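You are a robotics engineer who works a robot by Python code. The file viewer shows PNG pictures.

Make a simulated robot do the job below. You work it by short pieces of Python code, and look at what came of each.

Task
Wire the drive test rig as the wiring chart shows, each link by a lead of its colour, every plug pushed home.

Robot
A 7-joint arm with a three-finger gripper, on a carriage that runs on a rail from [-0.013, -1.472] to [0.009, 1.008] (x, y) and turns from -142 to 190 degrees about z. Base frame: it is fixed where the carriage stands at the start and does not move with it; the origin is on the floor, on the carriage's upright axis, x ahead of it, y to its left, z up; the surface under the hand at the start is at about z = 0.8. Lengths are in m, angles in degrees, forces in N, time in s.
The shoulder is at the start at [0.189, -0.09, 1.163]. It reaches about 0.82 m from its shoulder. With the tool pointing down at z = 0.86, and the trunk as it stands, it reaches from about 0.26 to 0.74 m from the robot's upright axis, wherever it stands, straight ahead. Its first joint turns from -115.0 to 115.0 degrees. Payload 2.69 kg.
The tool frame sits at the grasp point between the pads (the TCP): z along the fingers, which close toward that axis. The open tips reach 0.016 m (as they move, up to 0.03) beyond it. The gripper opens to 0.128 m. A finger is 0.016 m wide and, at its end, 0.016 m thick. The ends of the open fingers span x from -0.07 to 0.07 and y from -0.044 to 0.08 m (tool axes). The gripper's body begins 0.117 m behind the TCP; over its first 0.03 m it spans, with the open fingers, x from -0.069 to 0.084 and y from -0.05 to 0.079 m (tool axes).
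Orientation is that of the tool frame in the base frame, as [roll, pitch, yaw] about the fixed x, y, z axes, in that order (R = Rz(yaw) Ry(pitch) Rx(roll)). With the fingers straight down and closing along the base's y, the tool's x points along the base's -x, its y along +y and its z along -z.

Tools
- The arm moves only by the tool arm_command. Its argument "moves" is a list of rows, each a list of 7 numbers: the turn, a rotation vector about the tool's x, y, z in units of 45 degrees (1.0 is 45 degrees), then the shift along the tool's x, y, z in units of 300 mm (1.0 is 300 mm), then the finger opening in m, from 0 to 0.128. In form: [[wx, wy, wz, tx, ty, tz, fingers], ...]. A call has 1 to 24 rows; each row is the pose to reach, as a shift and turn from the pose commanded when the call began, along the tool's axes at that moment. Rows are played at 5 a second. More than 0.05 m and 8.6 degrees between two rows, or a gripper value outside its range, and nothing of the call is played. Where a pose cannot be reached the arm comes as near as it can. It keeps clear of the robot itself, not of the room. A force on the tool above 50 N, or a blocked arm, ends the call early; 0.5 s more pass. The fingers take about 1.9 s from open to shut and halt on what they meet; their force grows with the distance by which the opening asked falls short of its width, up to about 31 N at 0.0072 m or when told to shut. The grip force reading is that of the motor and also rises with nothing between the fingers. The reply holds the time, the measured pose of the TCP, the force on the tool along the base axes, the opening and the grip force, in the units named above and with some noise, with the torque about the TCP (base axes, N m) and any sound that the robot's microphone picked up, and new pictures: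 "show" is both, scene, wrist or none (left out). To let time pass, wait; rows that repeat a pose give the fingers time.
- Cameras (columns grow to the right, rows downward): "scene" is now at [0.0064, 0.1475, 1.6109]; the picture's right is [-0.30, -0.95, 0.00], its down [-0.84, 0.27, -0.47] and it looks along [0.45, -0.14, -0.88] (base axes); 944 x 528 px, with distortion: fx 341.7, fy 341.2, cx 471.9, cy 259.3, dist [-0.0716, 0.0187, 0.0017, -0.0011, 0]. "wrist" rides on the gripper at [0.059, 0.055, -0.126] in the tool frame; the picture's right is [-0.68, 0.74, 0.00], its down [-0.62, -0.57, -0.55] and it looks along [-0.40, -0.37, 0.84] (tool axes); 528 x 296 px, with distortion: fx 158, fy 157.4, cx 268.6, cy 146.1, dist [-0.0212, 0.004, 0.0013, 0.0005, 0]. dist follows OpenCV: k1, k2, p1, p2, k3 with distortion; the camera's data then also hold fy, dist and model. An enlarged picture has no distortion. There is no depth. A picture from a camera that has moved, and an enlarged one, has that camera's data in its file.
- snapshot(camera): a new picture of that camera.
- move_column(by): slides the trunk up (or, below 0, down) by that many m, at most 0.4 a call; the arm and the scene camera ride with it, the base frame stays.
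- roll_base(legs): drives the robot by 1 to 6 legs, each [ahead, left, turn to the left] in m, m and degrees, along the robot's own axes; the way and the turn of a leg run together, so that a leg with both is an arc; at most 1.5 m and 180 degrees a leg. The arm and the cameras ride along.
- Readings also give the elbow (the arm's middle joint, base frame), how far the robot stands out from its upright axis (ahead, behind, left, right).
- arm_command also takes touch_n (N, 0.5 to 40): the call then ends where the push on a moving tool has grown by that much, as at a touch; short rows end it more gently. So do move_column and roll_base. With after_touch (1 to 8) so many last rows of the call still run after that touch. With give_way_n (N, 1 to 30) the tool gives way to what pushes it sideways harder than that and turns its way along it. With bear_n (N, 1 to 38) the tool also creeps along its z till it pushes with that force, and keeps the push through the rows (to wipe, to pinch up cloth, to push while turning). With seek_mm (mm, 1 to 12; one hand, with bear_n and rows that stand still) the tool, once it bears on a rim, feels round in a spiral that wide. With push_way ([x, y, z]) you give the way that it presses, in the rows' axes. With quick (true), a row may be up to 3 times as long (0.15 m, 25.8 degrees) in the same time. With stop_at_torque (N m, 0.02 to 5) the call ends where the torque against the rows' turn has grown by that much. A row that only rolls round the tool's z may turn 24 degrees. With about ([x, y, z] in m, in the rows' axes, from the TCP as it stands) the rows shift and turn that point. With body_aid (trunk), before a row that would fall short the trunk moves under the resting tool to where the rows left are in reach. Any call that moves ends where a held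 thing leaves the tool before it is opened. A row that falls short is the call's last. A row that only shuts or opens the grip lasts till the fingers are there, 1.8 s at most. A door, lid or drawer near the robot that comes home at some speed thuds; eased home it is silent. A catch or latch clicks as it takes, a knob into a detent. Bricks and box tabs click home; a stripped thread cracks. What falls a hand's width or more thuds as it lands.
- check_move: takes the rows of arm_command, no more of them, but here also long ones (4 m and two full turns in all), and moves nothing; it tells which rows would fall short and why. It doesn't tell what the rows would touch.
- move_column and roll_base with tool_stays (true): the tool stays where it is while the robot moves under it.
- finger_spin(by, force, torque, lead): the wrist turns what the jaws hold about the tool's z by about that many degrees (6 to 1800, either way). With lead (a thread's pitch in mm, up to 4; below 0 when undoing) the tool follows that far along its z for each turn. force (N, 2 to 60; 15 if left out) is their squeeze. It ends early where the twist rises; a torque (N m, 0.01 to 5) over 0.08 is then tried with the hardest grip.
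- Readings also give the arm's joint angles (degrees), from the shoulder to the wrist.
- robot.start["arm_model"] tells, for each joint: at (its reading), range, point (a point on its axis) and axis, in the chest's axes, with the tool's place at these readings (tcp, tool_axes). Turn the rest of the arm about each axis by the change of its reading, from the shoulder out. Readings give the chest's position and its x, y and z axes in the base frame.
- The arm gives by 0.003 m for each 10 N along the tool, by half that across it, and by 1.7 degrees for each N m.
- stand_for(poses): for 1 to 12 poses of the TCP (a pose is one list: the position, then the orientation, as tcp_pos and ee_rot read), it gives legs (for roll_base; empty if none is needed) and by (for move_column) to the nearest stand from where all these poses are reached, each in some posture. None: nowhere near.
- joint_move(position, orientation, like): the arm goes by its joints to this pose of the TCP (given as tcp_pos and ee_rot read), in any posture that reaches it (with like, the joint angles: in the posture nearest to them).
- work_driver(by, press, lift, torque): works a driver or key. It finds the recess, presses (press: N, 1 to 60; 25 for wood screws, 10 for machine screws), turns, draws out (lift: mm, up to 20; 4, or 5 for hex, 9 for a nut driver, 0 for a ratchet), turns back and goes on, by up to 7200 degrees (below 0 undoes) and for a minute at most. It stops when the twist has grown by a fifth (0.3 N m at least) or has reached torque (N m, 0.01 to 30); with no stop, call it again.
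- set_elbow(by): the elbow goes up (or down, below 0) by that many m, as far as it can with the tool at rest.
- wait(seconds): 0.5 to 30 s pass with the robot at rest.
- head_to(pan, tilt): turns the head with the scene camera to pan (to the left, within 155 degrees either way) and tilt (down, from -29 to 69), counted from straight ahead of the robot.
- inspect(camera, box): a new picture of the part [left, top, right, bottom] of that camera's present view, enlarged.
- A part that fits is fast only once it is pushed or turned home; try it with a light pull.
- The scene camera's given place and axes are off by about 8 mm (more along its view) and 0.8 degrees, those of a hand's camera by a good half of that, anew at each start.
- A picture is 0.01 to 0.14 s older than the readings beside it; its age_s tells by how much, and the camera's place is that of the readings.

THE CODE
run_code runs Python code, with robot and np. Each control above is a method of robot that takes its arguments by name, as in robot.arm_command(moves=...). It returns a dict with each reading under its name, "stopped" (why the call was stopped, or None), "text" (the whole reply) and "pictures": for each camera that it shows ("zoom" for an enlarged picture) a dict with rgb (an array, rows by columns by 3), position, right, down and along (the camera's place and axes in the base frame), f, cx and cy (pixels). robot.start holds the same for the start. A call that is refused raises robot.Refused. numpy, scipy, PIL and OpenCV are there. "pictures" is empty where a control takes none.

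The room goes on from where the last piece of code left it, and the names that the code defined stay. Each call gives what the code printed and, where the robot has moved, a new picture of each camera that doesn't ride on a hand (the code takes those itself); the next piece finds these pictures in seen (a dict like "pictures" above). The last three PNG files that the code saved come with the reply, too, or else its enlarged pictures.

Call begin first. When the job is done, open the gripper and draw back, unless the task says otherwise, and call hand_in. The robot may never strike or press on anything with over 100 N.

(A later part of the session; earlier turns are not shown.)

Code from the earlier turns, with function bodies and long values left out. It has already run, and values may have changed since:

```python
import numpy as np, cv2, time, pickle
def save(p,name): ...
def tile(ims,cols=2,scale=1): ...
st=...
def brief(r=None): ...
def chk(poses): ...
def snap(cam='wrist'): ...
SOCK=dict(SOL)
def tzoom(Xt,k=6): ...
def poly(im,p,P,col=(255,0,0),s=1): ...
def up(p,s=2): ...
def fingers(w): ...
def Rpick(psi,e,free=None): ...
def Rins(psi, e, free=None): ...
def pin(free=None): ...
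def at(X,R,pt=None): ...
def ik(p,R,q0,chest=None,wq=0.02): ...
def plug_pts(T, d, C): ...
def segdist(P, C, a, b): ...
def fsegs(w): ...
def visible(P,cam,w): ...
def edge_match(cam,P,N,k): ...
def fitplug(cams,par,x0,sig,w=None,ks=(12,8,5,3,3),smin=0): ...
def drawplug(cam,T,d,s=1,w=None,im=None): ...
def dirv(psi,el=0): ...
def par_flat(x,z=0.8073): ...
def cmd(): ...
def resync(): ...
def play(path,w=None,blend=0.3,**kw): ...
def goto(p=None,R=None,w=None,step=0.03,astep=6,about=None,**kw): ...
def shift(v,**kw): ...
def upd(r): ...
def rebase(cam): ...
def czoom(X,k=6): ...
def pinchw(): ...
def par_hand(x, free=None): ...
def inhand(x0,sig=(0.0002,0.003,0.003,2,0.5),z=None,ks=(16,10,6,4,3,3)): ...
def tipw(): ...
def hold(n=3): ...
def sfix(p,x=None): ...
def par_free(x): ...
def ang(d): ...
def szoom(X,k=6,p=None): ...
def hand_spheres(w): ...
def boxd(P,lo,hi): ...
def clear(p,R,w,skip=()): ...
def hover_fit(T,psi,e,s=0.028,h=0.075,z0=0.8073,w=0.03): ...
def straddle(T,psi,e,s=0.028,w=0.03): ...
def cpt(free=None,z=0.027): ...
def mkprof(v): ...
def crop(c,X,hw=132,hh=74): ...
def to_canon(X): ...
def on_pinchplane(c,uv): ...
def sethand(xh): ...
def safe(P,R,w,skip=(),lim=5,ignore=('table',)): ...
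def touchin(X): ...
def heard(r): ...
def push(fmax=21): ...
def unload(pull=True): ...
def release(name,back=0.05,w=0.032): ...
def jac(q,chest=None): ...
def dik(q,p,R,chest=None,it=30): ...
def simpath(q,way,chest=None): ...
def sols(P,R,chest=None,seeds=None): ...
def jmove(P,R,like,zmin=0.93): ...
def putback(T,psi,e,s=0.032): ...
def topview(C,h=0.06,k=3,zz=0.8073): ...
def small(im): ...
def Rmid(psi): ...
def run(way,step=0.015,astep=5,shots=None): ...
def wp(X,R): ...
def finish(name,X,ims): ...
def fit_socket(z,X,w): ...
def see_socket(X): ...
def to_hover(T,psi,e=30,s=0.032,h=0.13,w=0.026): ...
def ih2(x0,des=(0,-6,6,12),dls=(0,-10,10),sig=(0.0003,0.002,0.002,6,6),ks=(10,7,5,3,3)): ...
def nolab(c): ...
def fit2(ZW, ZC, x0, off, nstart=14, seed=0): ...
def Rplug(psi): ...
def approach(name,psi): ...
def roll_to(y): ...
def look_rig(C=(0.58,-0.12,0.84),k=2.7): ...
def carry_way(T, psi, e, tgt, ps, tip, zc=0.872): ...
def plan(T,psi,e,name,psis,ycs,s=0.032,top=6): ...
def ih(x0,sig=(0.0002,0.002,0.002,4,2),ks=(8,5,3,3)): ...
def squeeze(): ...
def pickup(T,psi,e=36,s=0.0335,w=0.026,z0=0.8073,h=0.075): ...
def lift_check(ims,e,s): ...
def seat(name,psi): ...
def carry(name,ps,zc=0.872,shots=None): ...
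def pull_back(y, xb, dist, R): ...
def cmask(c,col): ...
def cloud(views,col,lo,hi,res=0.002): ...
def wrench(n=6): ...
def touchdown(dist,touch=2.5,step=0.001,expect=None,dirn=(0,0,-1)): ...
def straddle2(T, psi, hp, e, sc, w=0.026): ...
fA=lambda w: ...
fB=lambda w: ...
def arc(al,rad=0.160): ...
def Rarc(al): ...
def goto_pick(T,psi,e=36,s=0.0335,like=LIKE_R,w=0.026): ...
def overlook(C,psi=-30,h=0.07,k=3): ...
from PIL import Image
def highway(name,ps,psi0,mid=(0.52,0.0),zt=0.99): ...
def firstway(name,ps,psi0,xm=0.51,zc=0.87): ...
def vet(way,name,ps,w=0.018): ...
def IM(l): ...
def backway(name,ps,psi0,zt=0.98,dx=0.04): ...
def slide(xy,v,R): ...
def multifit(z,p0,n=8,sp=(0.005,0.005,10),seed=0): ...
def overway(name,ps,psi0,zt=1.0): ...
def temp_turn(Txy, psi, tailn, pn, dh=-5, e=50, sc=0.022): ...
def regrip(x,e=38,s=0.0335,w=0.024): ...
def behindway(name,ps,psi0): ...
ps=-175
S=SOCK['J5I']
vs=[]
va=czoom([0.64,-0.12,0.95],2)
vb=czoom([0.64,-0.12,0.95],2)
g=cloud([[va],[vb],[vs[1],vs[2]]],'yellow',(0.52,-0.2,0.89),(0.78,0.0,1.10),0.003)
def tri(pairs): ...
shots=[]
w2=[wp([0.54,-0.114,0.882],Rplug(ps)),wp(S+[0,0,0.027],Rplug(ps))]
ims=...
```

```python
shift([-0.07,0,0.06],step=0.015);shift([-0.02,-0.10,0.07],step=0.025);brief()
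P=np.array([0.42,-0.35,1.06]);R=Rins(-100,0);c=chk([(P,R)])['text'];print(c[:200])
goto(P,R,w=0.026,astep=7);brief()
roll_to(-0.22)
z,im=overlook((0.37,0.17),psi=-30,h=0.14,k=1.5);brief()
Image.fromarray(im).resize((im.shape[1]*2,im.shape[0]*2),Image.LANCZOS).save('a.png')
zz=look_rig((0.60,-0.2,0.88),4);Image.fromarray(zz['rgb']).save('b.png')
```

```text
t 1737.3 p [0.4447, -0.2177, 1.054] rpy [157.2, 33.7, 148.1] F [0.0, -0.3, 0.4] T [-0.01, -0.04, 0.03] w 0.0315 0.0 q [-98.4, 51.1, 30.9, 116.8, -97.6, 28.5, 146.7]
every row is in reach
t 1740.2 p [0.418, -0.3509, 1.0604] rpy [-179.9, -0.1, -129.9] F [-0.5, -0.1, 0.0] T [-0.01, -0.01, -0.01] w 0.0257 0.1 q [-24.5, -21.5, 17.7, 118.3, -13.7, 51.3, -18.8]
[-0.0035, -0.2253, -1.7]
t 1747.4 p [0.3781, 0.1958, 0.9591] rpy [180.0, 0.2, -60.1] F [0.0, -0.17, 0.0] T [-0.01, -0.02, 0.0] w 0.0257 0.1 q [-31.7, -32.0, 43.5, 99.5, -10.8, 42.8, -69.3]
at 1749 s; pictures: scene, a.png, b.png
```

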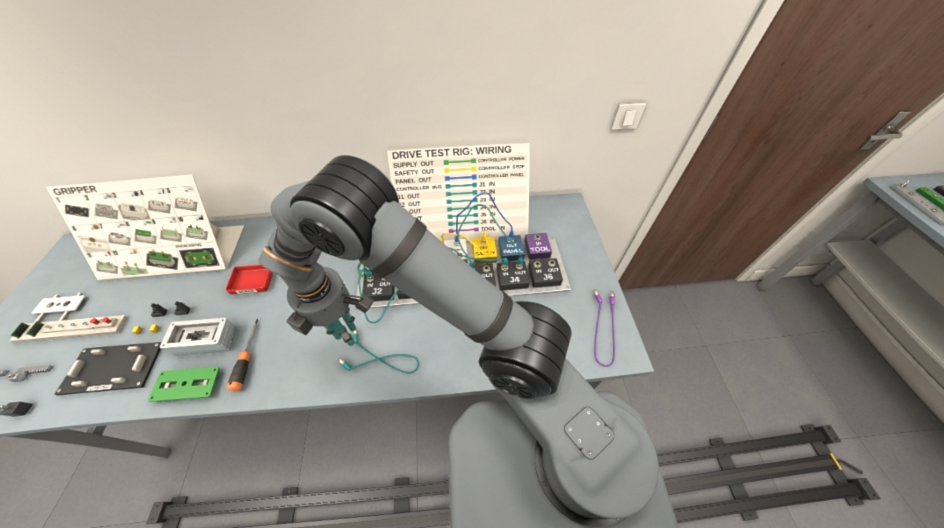

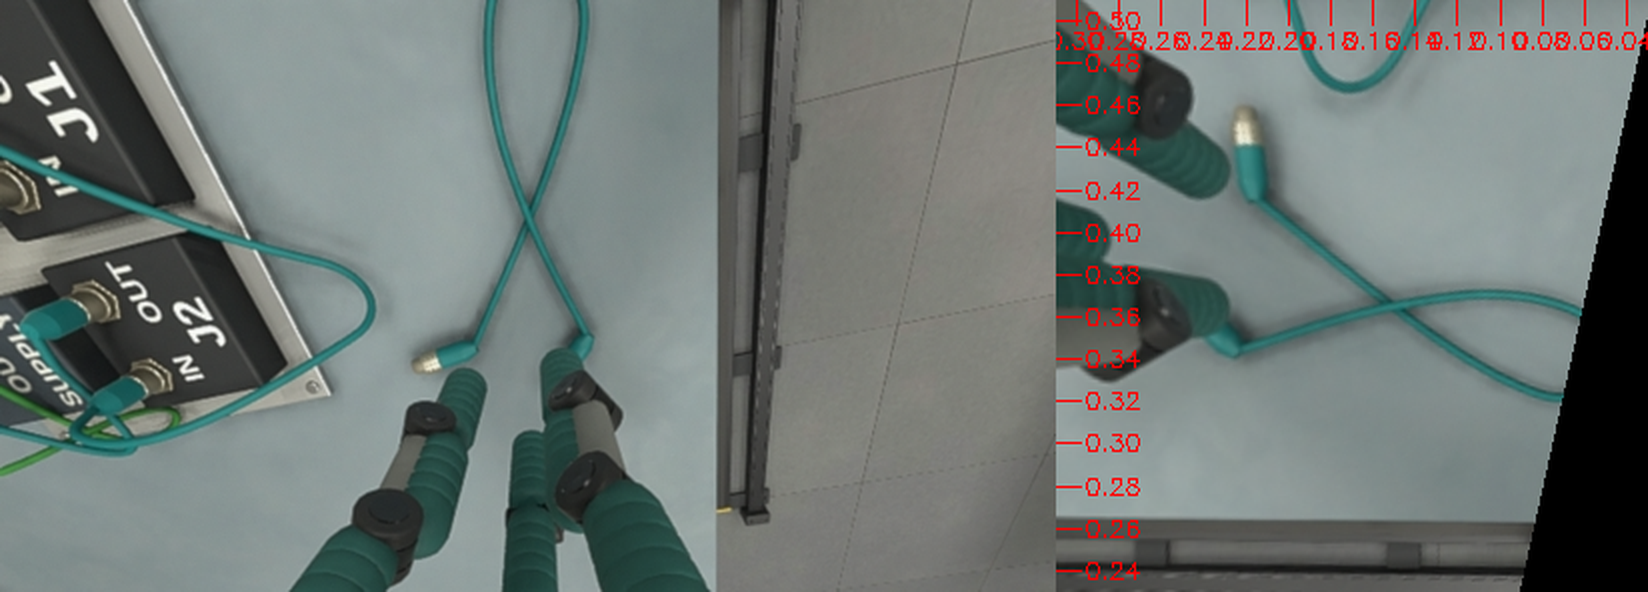

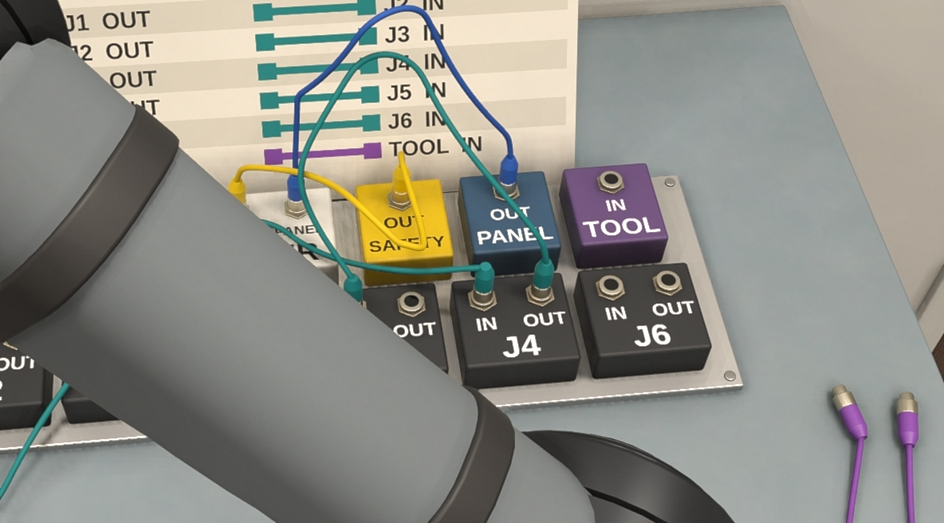

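```python
shift([0,0,0.05])
T=np.array([0.376,0.256,0.8073]);R=Rpick(45,38);P=at(T-0.0335*dirv(45),R)
Q,err,m=simpath(np.array(st.r['joint angles']),[(st.cp,st.cR),(P+[0,0,0.17],R),(P,R)]);print(np.round(Q[::max(1,len(Q)//6)]),np.round(Q[-1]),err,m.min(),np.abs(Q[:,5]).min())
print(chk([(P+[0,0,0.17],R),(P,R)])['text'][:400])
for q in sols(P+[0,0,0.07],R): print(np.round(q))
```

```text
[[ -32.  -31.   37.   98.  -14.   53.  -72.]
 [ -33.  -36.   34.  107.  -24.   41.  -64.]
 [ -32.  -47.   31.  119.  -58.   28.  -33.]
 [ -18.  -73.   36.  123.  -99.   34.   -3.]
 [  -4.  -92.   43.  124. -129.   49.    6.]
 [   1.  -98.   58.  120. -144.   59.   12.]
 [   0.  -97.   74.  110. -150.   64.   17.]] [  -1.  -96.   80.  106. -151.   65.   18.] 0.00018902066891390411 13.155256463967476 28.26089498934051
every row is in reach
[  27. -120.   70.   96. -137.   50.    2.]
[   7. -103.   67.  111.   67.  -59. -136.]
[  47. -135.   74.   81. -129.   42.   -9.]
[ -10.  -87.   66.  123.   64.  -68. -123.]
[-83.  28.  71. 144. 153. 105.   1.]
[  11. -106.   67.  108. -144.   57.   10.]
[-109.   67.   67.  134.   21.  -86. -127.]
[ -54.  -26.   71.  144.   57. -100. -100.]
[ -76.   16.   72.  146.   45. -108. -107.]
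[  20. -114.   68.  102.   68.  -53. -146.]
[  46. -135.   74.   82.   73.  -42. -167.]
at 1749 s; pictures: scene
```

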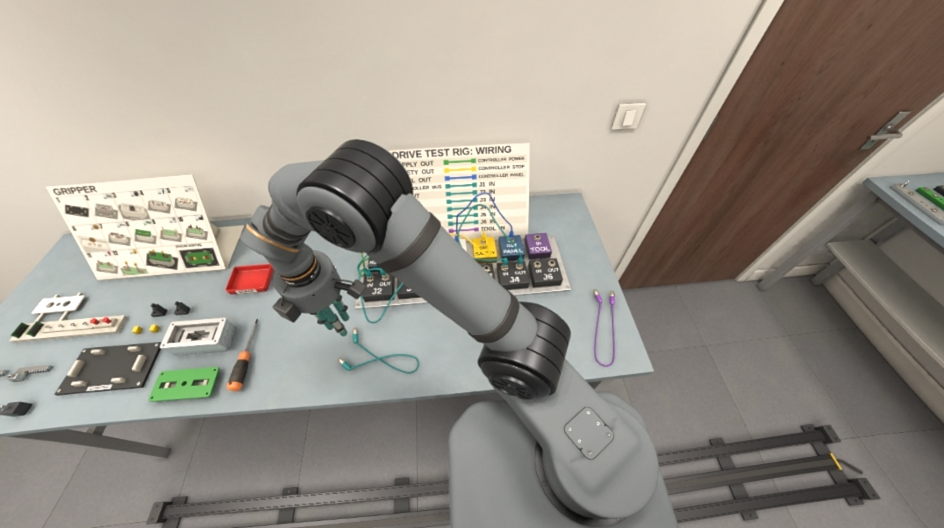

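```python
assert to_hover(T,45,e=38,s=0.0335,h=0.17)
z=czoom(T-0.02*dirv(45),4);x=multifit(z,[0.376,0.256,45],n=10,sp=(0.004,0.004,6))
xh,ims=pickup(x[:2],x[2],e=38)
brief();save(tile(IM(ims+[snap()]),2,1.4),'a.png')
```

```text
t 1752.4 p [0.3436, 0.2233, 0.9976] rpy [-147.1, -43.0, 1.6] F [-0.3, 0.3, 0.8] T [0.0, 0.0, -0.01] w 0.0257 0.0 q [1.5, -98.5, 46.2, 124.0, -137.1, 53.9, 5.4]
multifit (array([ 0.3754,  0.2553, 44.8628]), 90, 0.9444444444444444)
fit [ 0.376   0.2554 44.9754] 86 0.9418604651162791
STOPPED: stopped in row 18: the force on the tool changed by as much as was ask
pinch rel [ 0.0016 -0.0008  0.0056] [-0.5, -0.2, 1.3]
STOPPED: stopped in row 6: the force on the tool changed by as much as was aske
w 0.0181 30.7 touch z 0.8108 [-0.33, -0.25, 2.88] [-0.07, -0.29, 1.77]
inhand [ 0.     -0.0036  0.0344 38.6463 -0.8046] 53 0.92 tip [-0.0005  0.0101  0.0511] contact s 0.0299 margin 0.0079 | 2nd [38.991  -0.5094] 0.92
t 1767.4 p [0.3445, 0.2225, 0.8551] rpy [-147.3, -43.2, 1.8] F [0.02, 0.0, 0.09] T [0.0, 0.01, 0.01] w 0.0181 30.5 q [2.5, -99.1, 74.7, 108.7, -149.3, 63.6, 16.0]
at 1767 s; pictures: scene, a.png
```

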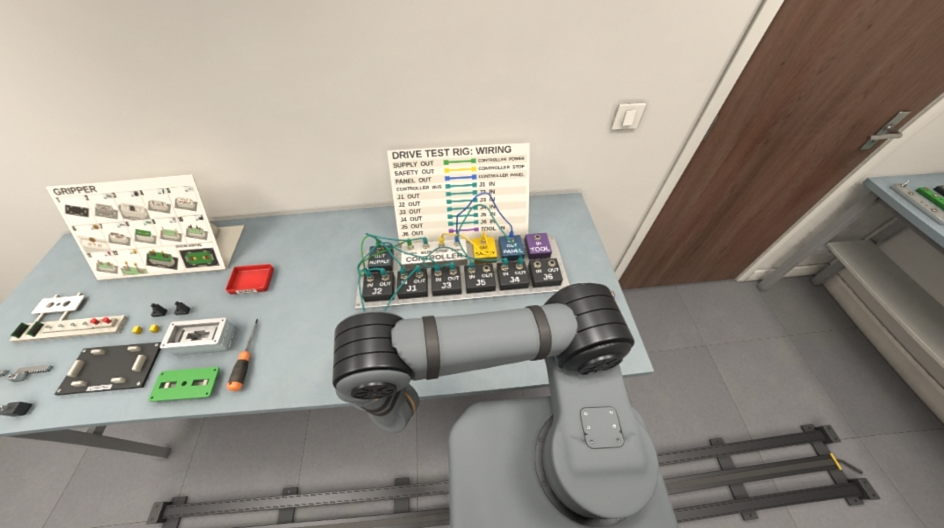

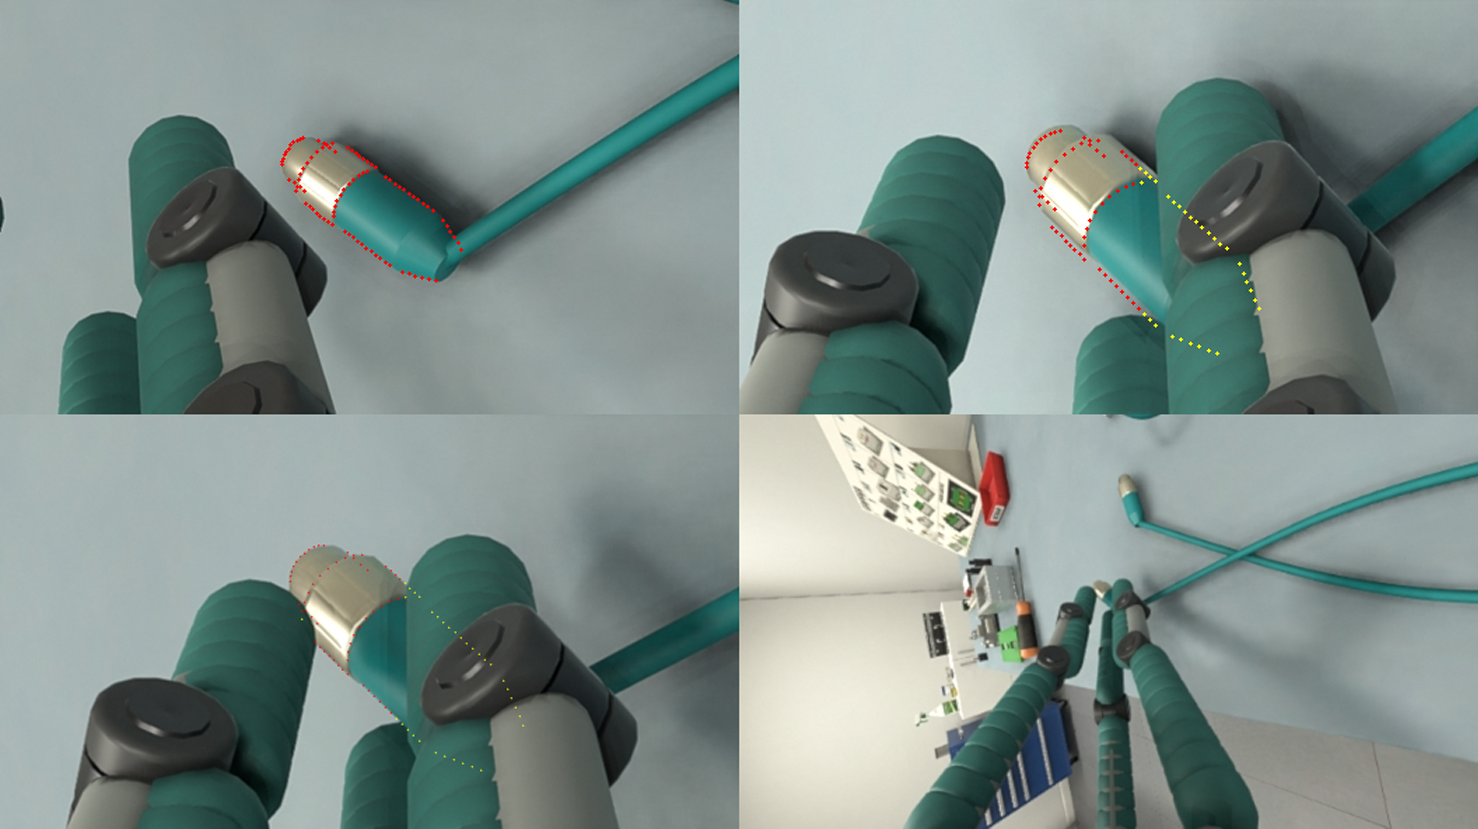

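```python
way=[wp([0.40,0.23,0.90],Rpick(20,65)),wp([0.43,0.16,0.97],Rins(-20,10)),wp([0.44,0.06,0.99],Rins(-50,25))]
Q,err,m=simpath(np.array(st.r['joint angles']),[(st.cp,st.cR)]+way);print(np.round(Q[-1]),err,m.min(),np.abs(Q[:,5]).min(),[safe(P,R,0.018) for P,R in way])
shots=[];ok=run(way,shots=shots);upd(robot.wait(seconds=1.5));brief()
zz=look_rig((0.42,0.10,0.85),2.8);Image.fromarray(zz['rgb']).save('b.png')
save(tile(IM(shots+[snap()]),2,1.4),'a.png')
```

```text
[ -23.   -1.   29.  112.   15.   60. -116.] 0.00019544189523717882 14.658925104877397 20.02472411482543 [{}, {}, {}]
t 1777.3 p [0.4485, 0.0513, 1.0408] rpy [166.5, 21.6, -82.5] F [0.02, -0.01, -0.18] T [-0.02, 0.0, -0.05] w 0.0181 30.8 q [-20.1, -5.3, 29.7, 111.1, 15.4, 60.1, -115.1]
at 1778 s; pictures: scene, b.png, a.png
```

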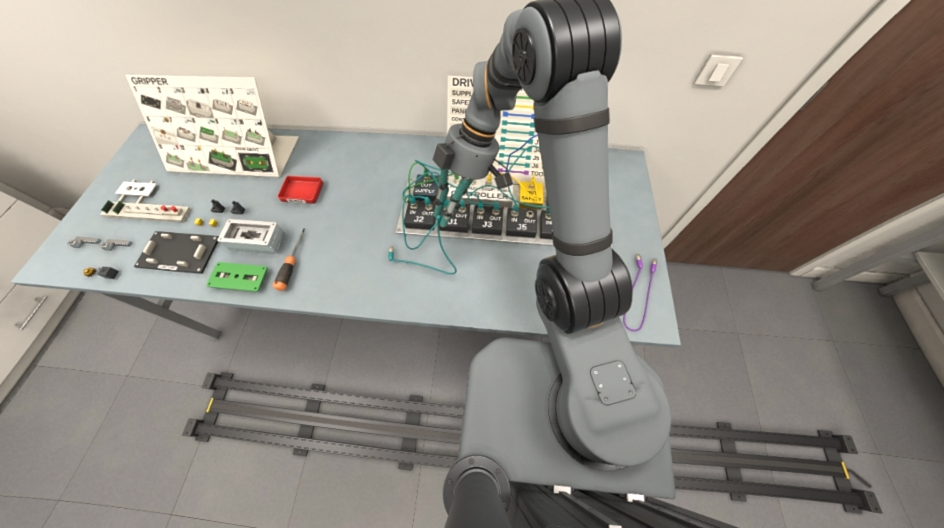

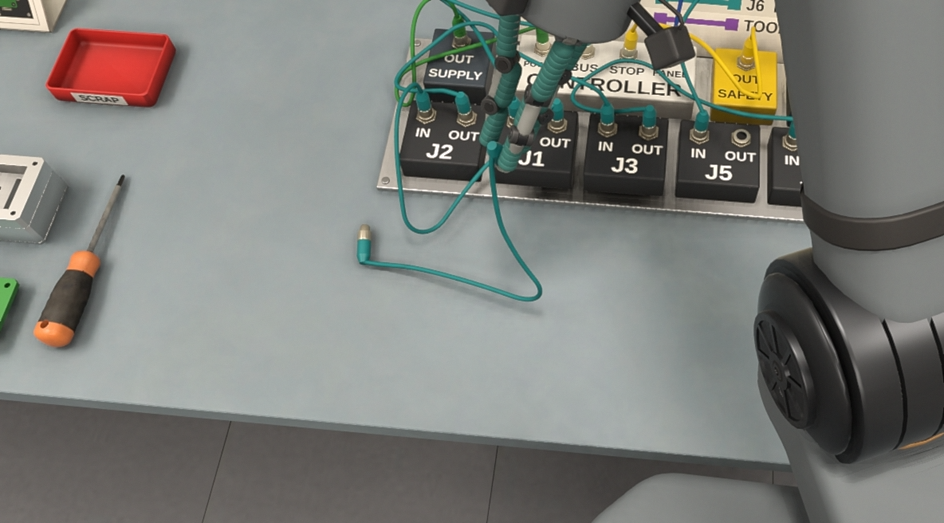

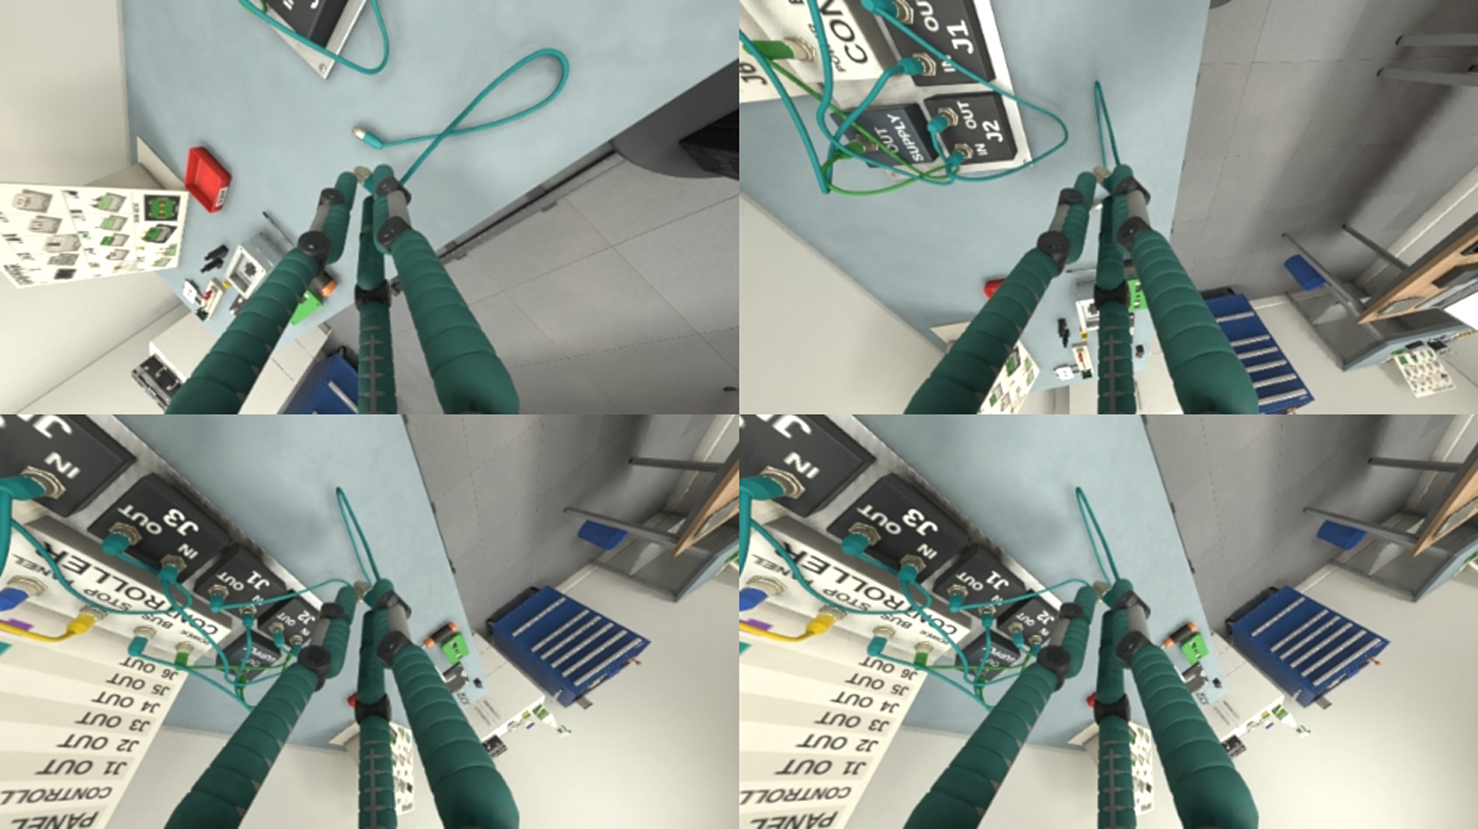

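```python
zs=[]
for yy in (-0.42,-0.62):
    y0=st.r['robot x, y, heading'][1]
    r=upd(robot.roll_base(legs=[[0,float(yy-y0),0]],touch_n=6));resync();print(r['robot x, y, heading'],r['stopped'],tipw())
    upd(robot.wait(seconds=1.5))
    zs.append(look_rig((0.45,tipw()[1]+0.1,0.85),2.8)['rgb'])
    if r['stopped']: break
brief();save(tile(zs,1,1),'a.png')
```

```text
[-0.004, -0.4172, -1.7] None [ 0.438  -0.1327  0.9893]
[-0.0071, -0.6211, -1.8] None [ 0.4352 -0.3353  0.9893]
t 1792.6 p [0.4444, -0.3449, 1.0397] rpy [166.5, 21.6, -82.4] F [-0.1, -0.3, -0.6] T [0.03, 0.0, -0.02] w 0.0181 30.8 q [-20.1, -5.3, 29.7, 111.1, 15.4, 60.1, -115.1]
at 1793 s; pictures: scene, a.png
```

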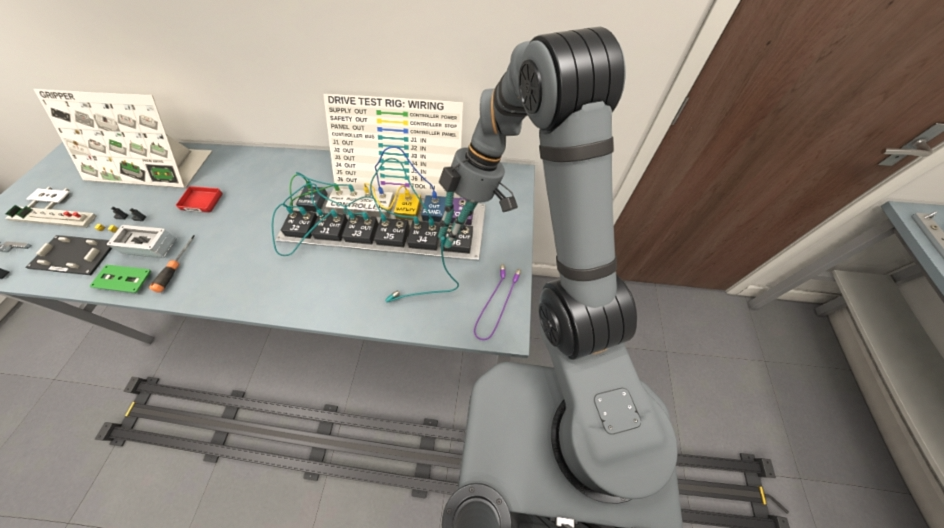

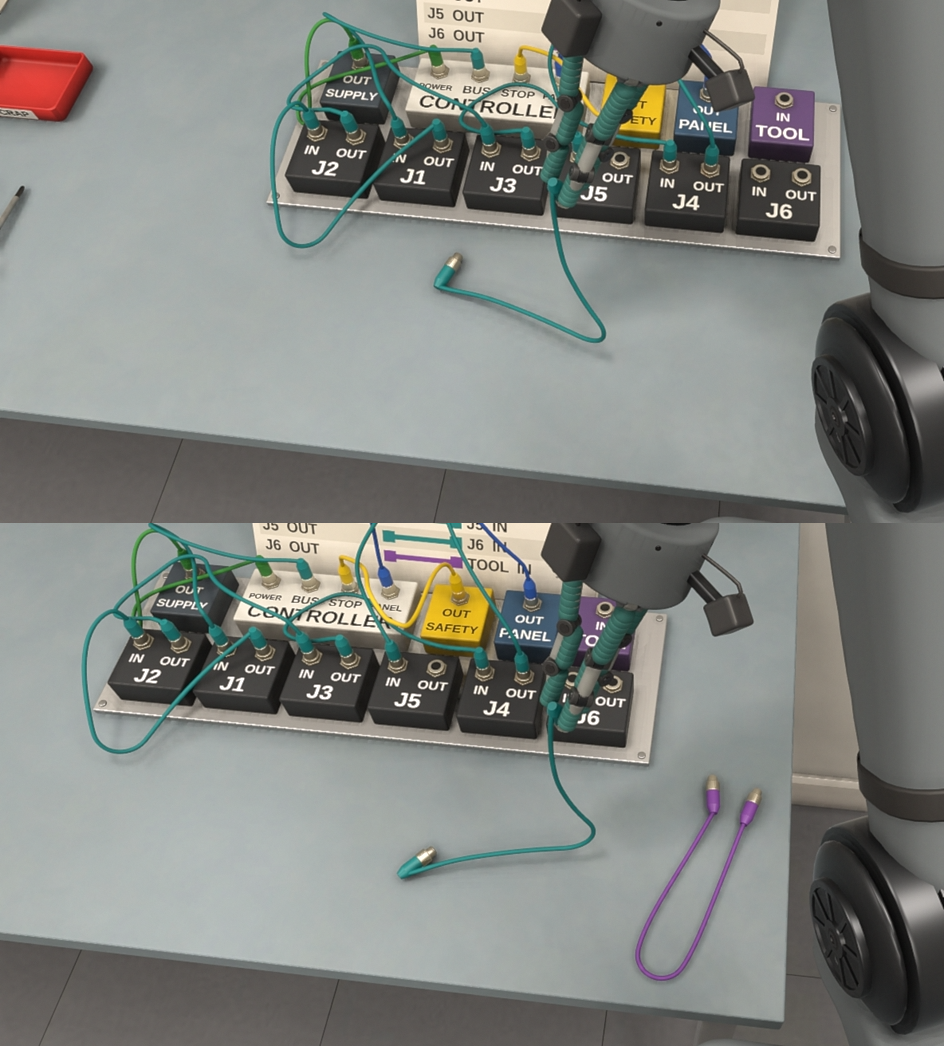

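```python
R=Rins(-60,25)
way=[wp([0.42,-0.27,1.08],R),wp([0.40,-0.24,1.15],R),wp([0.41,-0.24,1.21],R)]
Q,err,m=simpath(np.array(st.r['joint angles']),[(st.cp,st.cR)]+way);print(np.round(Q[-1]),err,m.min(),np.abs(Q[:,5]).min(),chk(way)['text'][:200])
zs=[]
for w_ in way:
    if not run([w_],step=0.008): break
    upd(robot.wait(seconds=1));zs.append(small(szoom((0.42,-0.25,0.92),2.6)['rgb']))
upd(robot.wait(seconds=3));zs.append(czoom([0.40,-0.24,0.85],2)['rgb'])
brief();save(tile(zs,2,1.5),'a.png')
```

```text
[-28.  -9.  15.  77.  -7. 103. -88.] 1.949370656766205e-05 31.92569387253911 59.74604917604105 every row is in reach
t 1806.8 p [0.4173, -0.2519, 1.2611] rpy [166.8, 21.8, -92.6] F [0.11, 0.01, -0.41] T [0.0, 0.01, 0.01] w 0.0181 31.5 q [-27.4, -10.1, 15.5, 76.5, -7.1, 103.2, -87.8]
at 1807 s; pictures: scene, a.png
```

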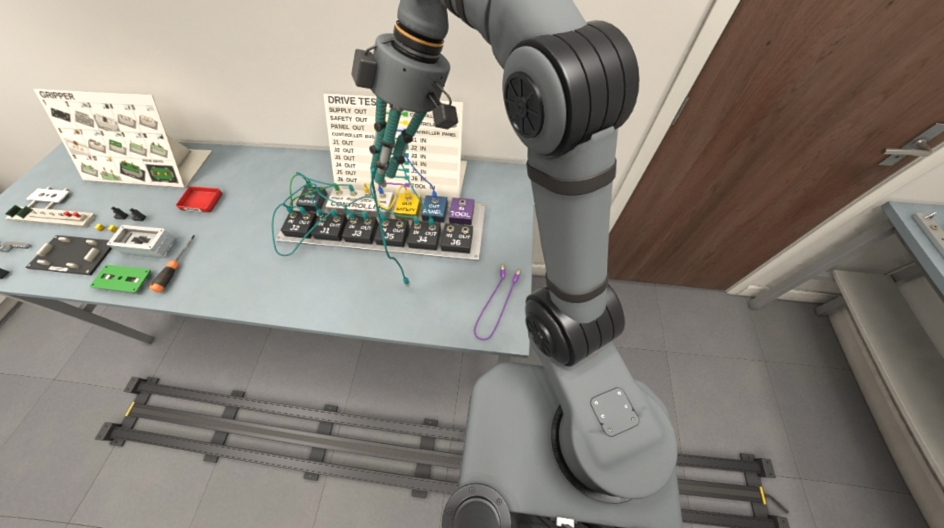

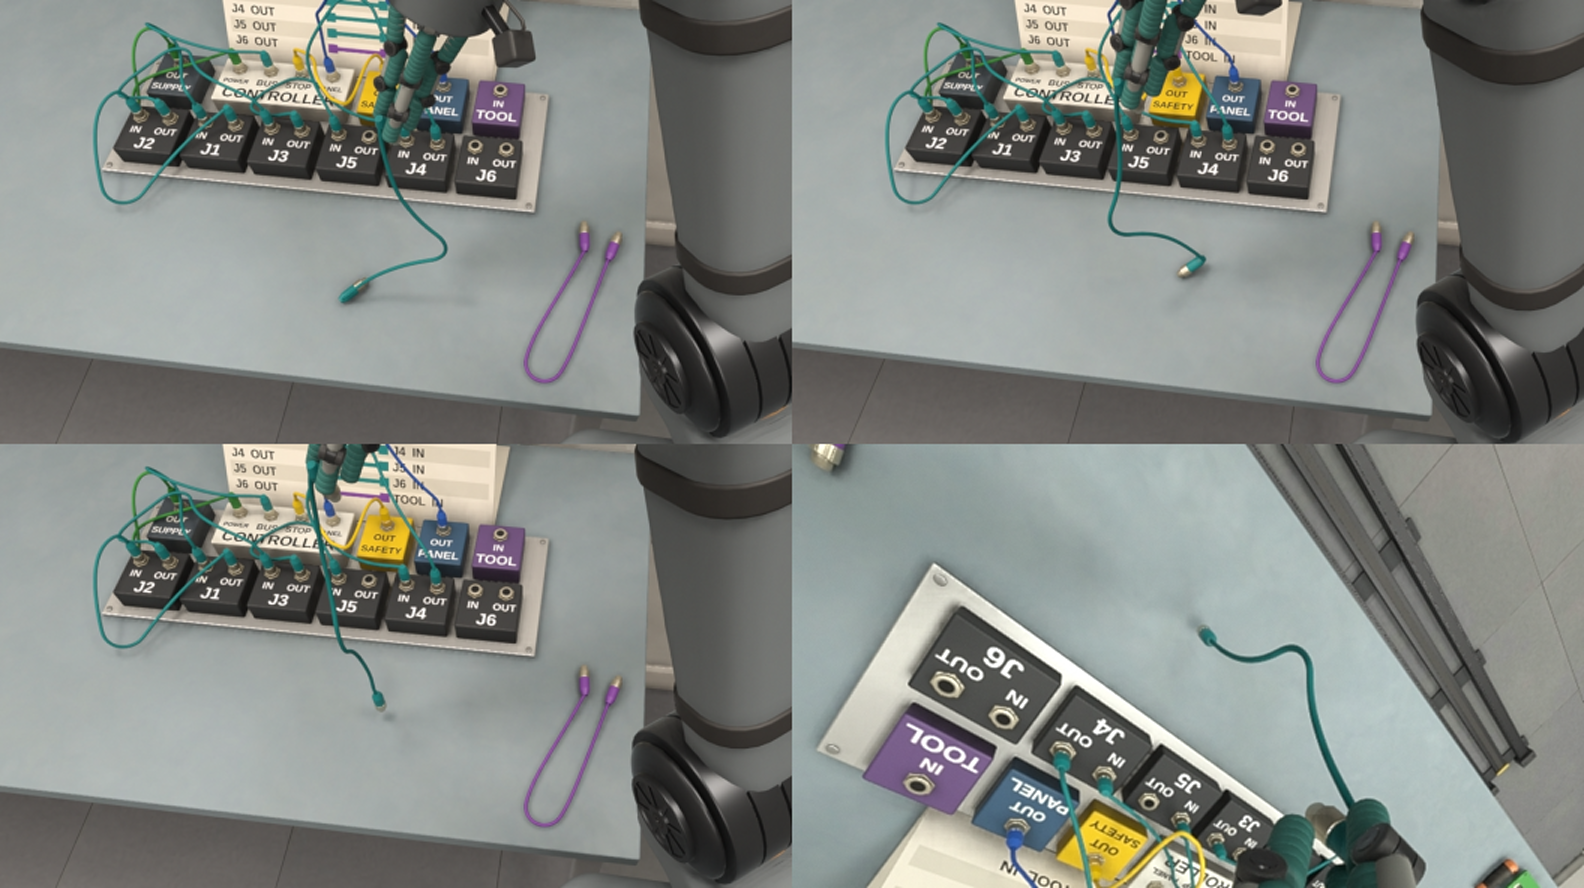

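```python
way=[wp([0.45,-0.37,1.21],R),wp([0.43,-0.345,1.16],R),wp([0.385,-0.29,1.09],R),wp([0.39,-0.24,1.01],R)]
Q,err,m=simpath(np.array(st.r['joint angles']),[(st.cp,st.cR)]+way);print(np.round(Q[-1]),err,m.min(),np.abs(Q[:,5]).min(),chk(way)['text'][:200])
zs=[]
for k,w_ in enumerate(way):
    if not run([w_],step=0.007): break
    upd(robot.wait(seconds=5 if k==0 else 1));zs.append(small(szoom((0.42,-0.32,0.88),3)['rgb']))
brief();save(tile(zs,2,1.5),'a.png')
```

```text
[-31.  -7.  24. 115.  24.  51. -95.] 1.780443393122093e-05 26.97862701505937 51.24321932083923 every row is in reach
t 1828.4 p [0.3977, -0.2513, 1.0619] rpy [166.9, 21.7, -92.5] F [0.08, 0.0, -0.08] T [-0.02, 0.0, -0.02] w 0.0181 31.0 q [-30.5, -7.6, 24.0, 115.2, 23.9, 51.4, -95.2]
at 1829 s; pictures: scene, a.png
```

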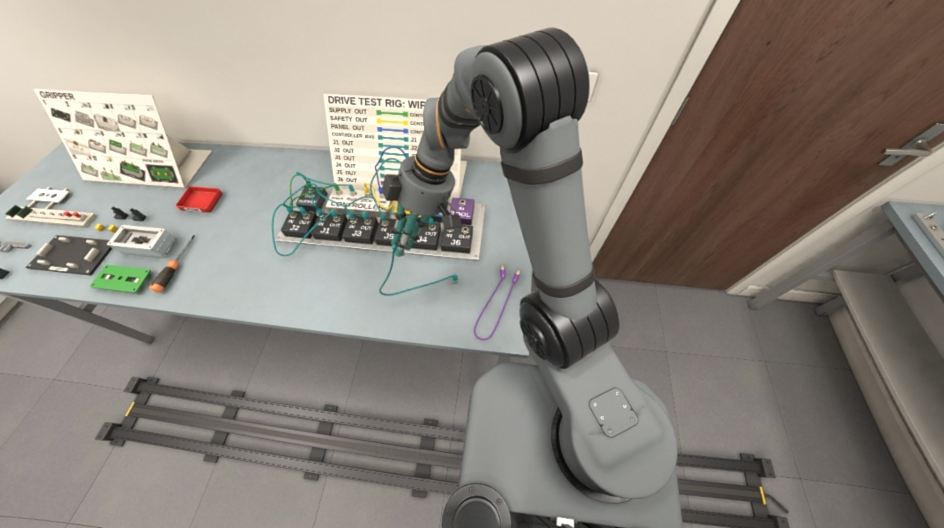

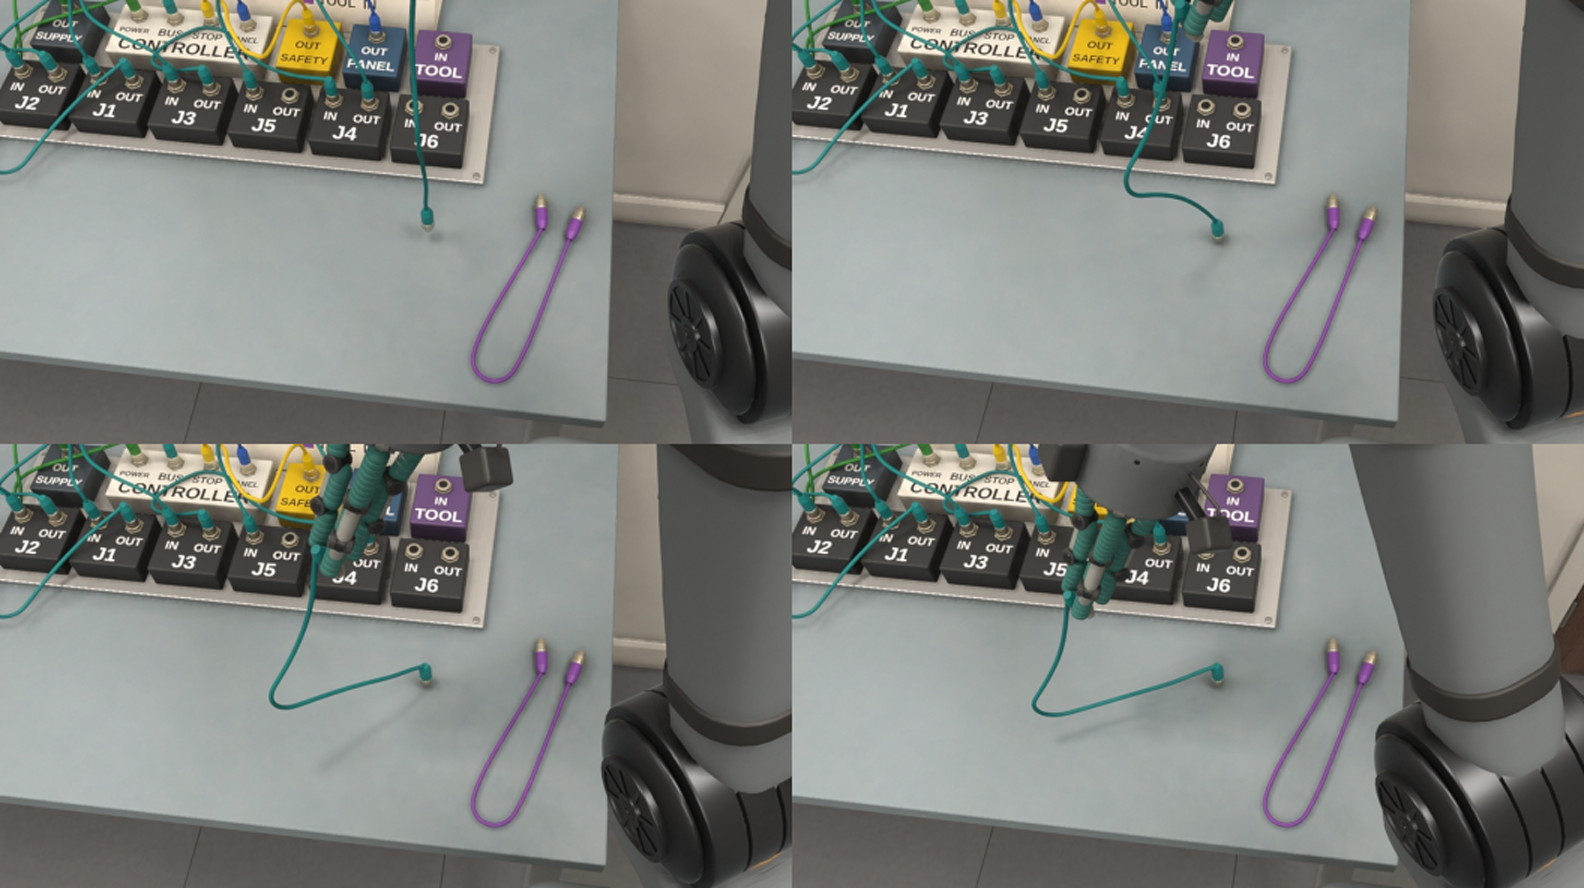

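```python
way=[wp([0.365,-0.19,1.01],R),wp([0.35,-0.15,1.01],R)]
print(chk(way)['text'][:200])
zs=[]
for k,w_ in enumerate(way):
    if not run([w_],step=0.005): break
    upd(robot.wait(seconds=1));zs.append(small(szoom((0.42,-0.32,0.85),4)['rgb']))
zs.append(czoom([0.43,-0.34,0.81],3)['rgb'])
brief();save(tile(zs,2,1.5),'a.png')
```

```text
every row is in reach
t 1835.8 p [0.3568, -0.1607, 1.06] rpy [166.9, 21.7, -92.5] F [0.23, 0.07, -0.3] T [-0.01, 0.01, 0.0] w 0.0181 30.4 q [-39.8, -9.9, 28.3, 107.4, 24.2, 49.1, -82.3]
at 1836 s; pictures: scene, a.png
```

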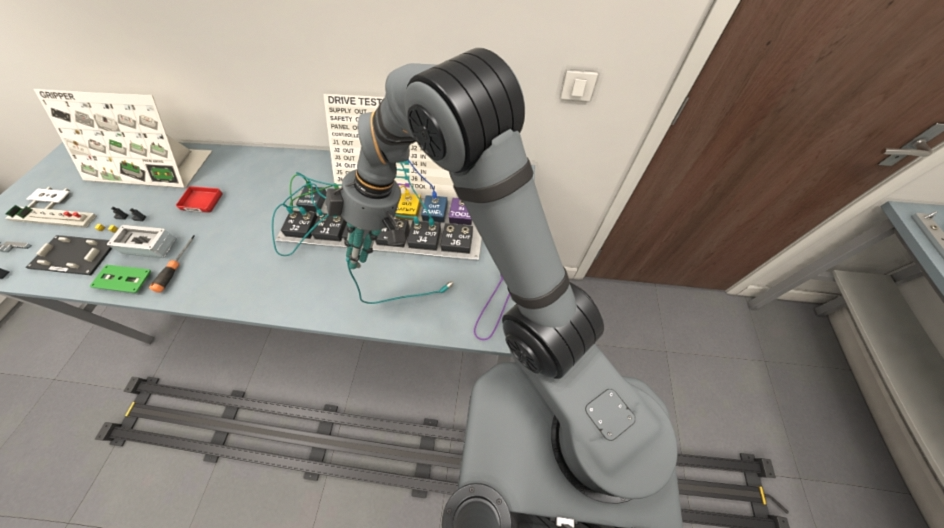

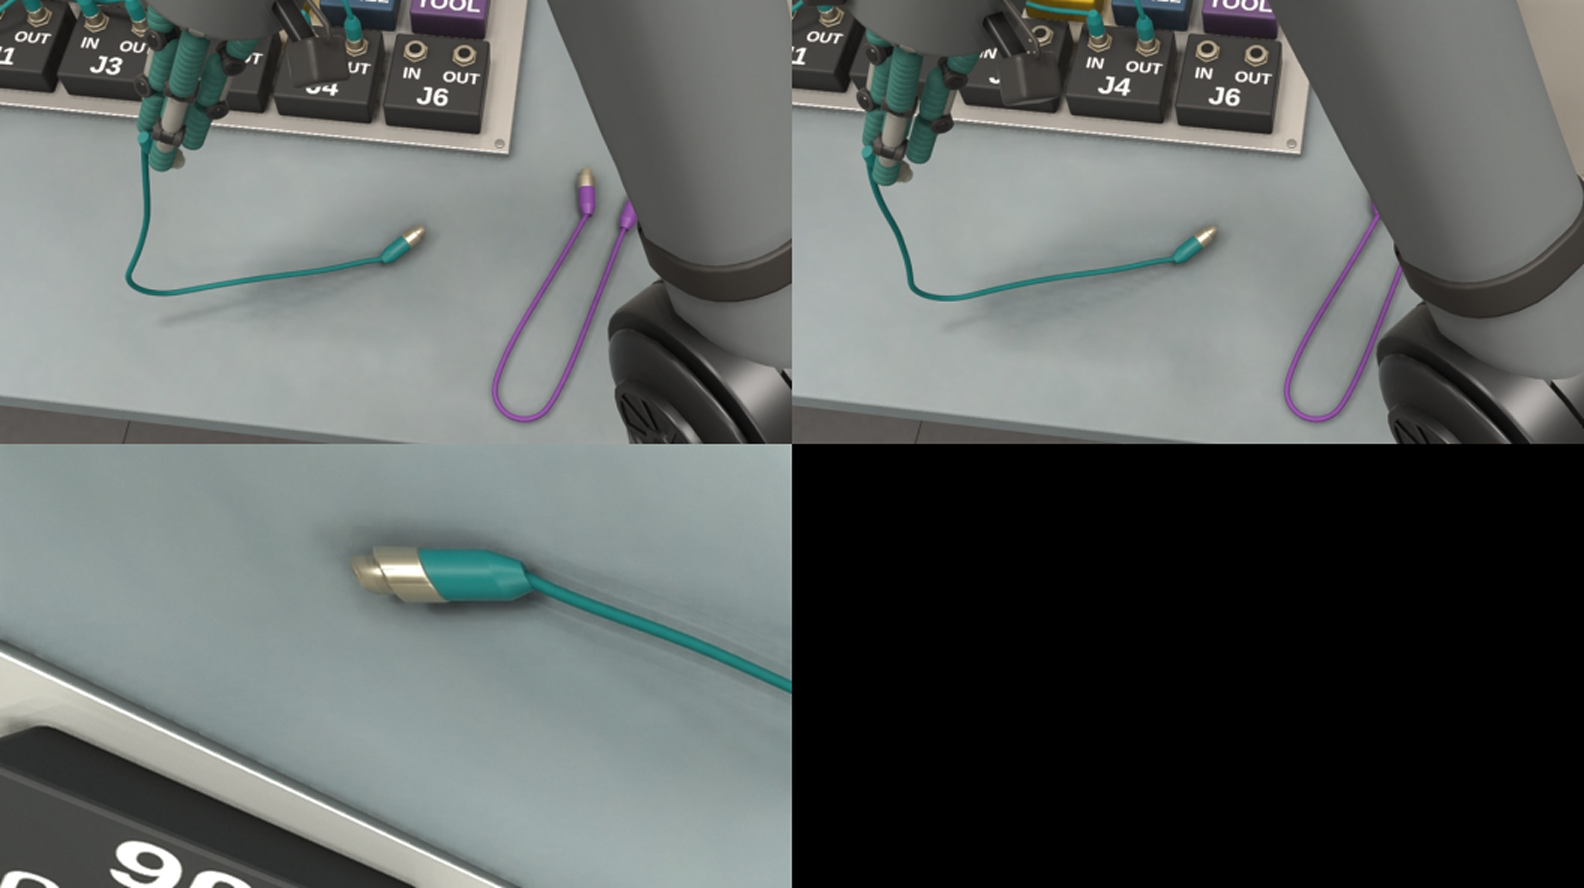

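```python
ps=-78;S=SOCK['J6I']
way=[wp([0.43,-0.21,0.94],Rins(-70,32)),wp([0.51,-0.29,0.885],Rplug(ps)),wp([0.55,S[1],0.877],Rplug(ps)),wp(S+[0,0,0.027],Rplug(ps))]
ims=[];shots=[]
if vet(way,'J6I',ps) and run(way,step=0.01,shots=shots):
    ims=IM(shots[1:]);ok,i2=seat('J6I',ps);ims+=IM(i2);print(ok);brief()
    if ok: shift([-0.04,-0.03,0.04]);shift([-0.06,-0.03,0.03]);upd(robot.wait(seconds=2))
save(tile(ims,3,1.15),'a.png')
zz=look_rig((0.50,-0.28,0.84),3.8);Image.fromarray(zz['rgb']).save('b.png')
```

```text
-78 [ -12.   -2.   70.   80.   44.   55. -123.] 0.0 33 41 [{}, {}, {}, {}] {'front': (4, 0)} every row is in reach
inhand [-0.     -0.004   0.0352 43.5022 -1.3817] 52 0.88 tip [-0.0009  0.0127  0.0503] contact s 0.0310 margin 0.0069 | 2nd [42.5373 -1.8172] 0.74
hole [ 0.5917 -0.3086  0.848 ] rim (np.int64(65), array([ 0.5914, -0.3085,  0.848 ]), np.int64(78))
STOPPED: stopped in row 7: the force on the tool changed by as much as was aske
touch tip [ 0.5908 -0.3082  0.8479] [0.1, 0.3, 0.1]
not in mouth?
False
t 1851.3 p [0.596, -0.3325, 0.8936] rpy [157.1, 35.6, -114.9] F [0.1, 0.3, 0.1] T [-0.01, -0.02, 0.03] w 0.0181 30.9 q [-11.0, -2.1, 70.1, 79.2, 44.7, 58.1, -125.1]
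at 1852 s; pictures: scene, a.png, b.png
```

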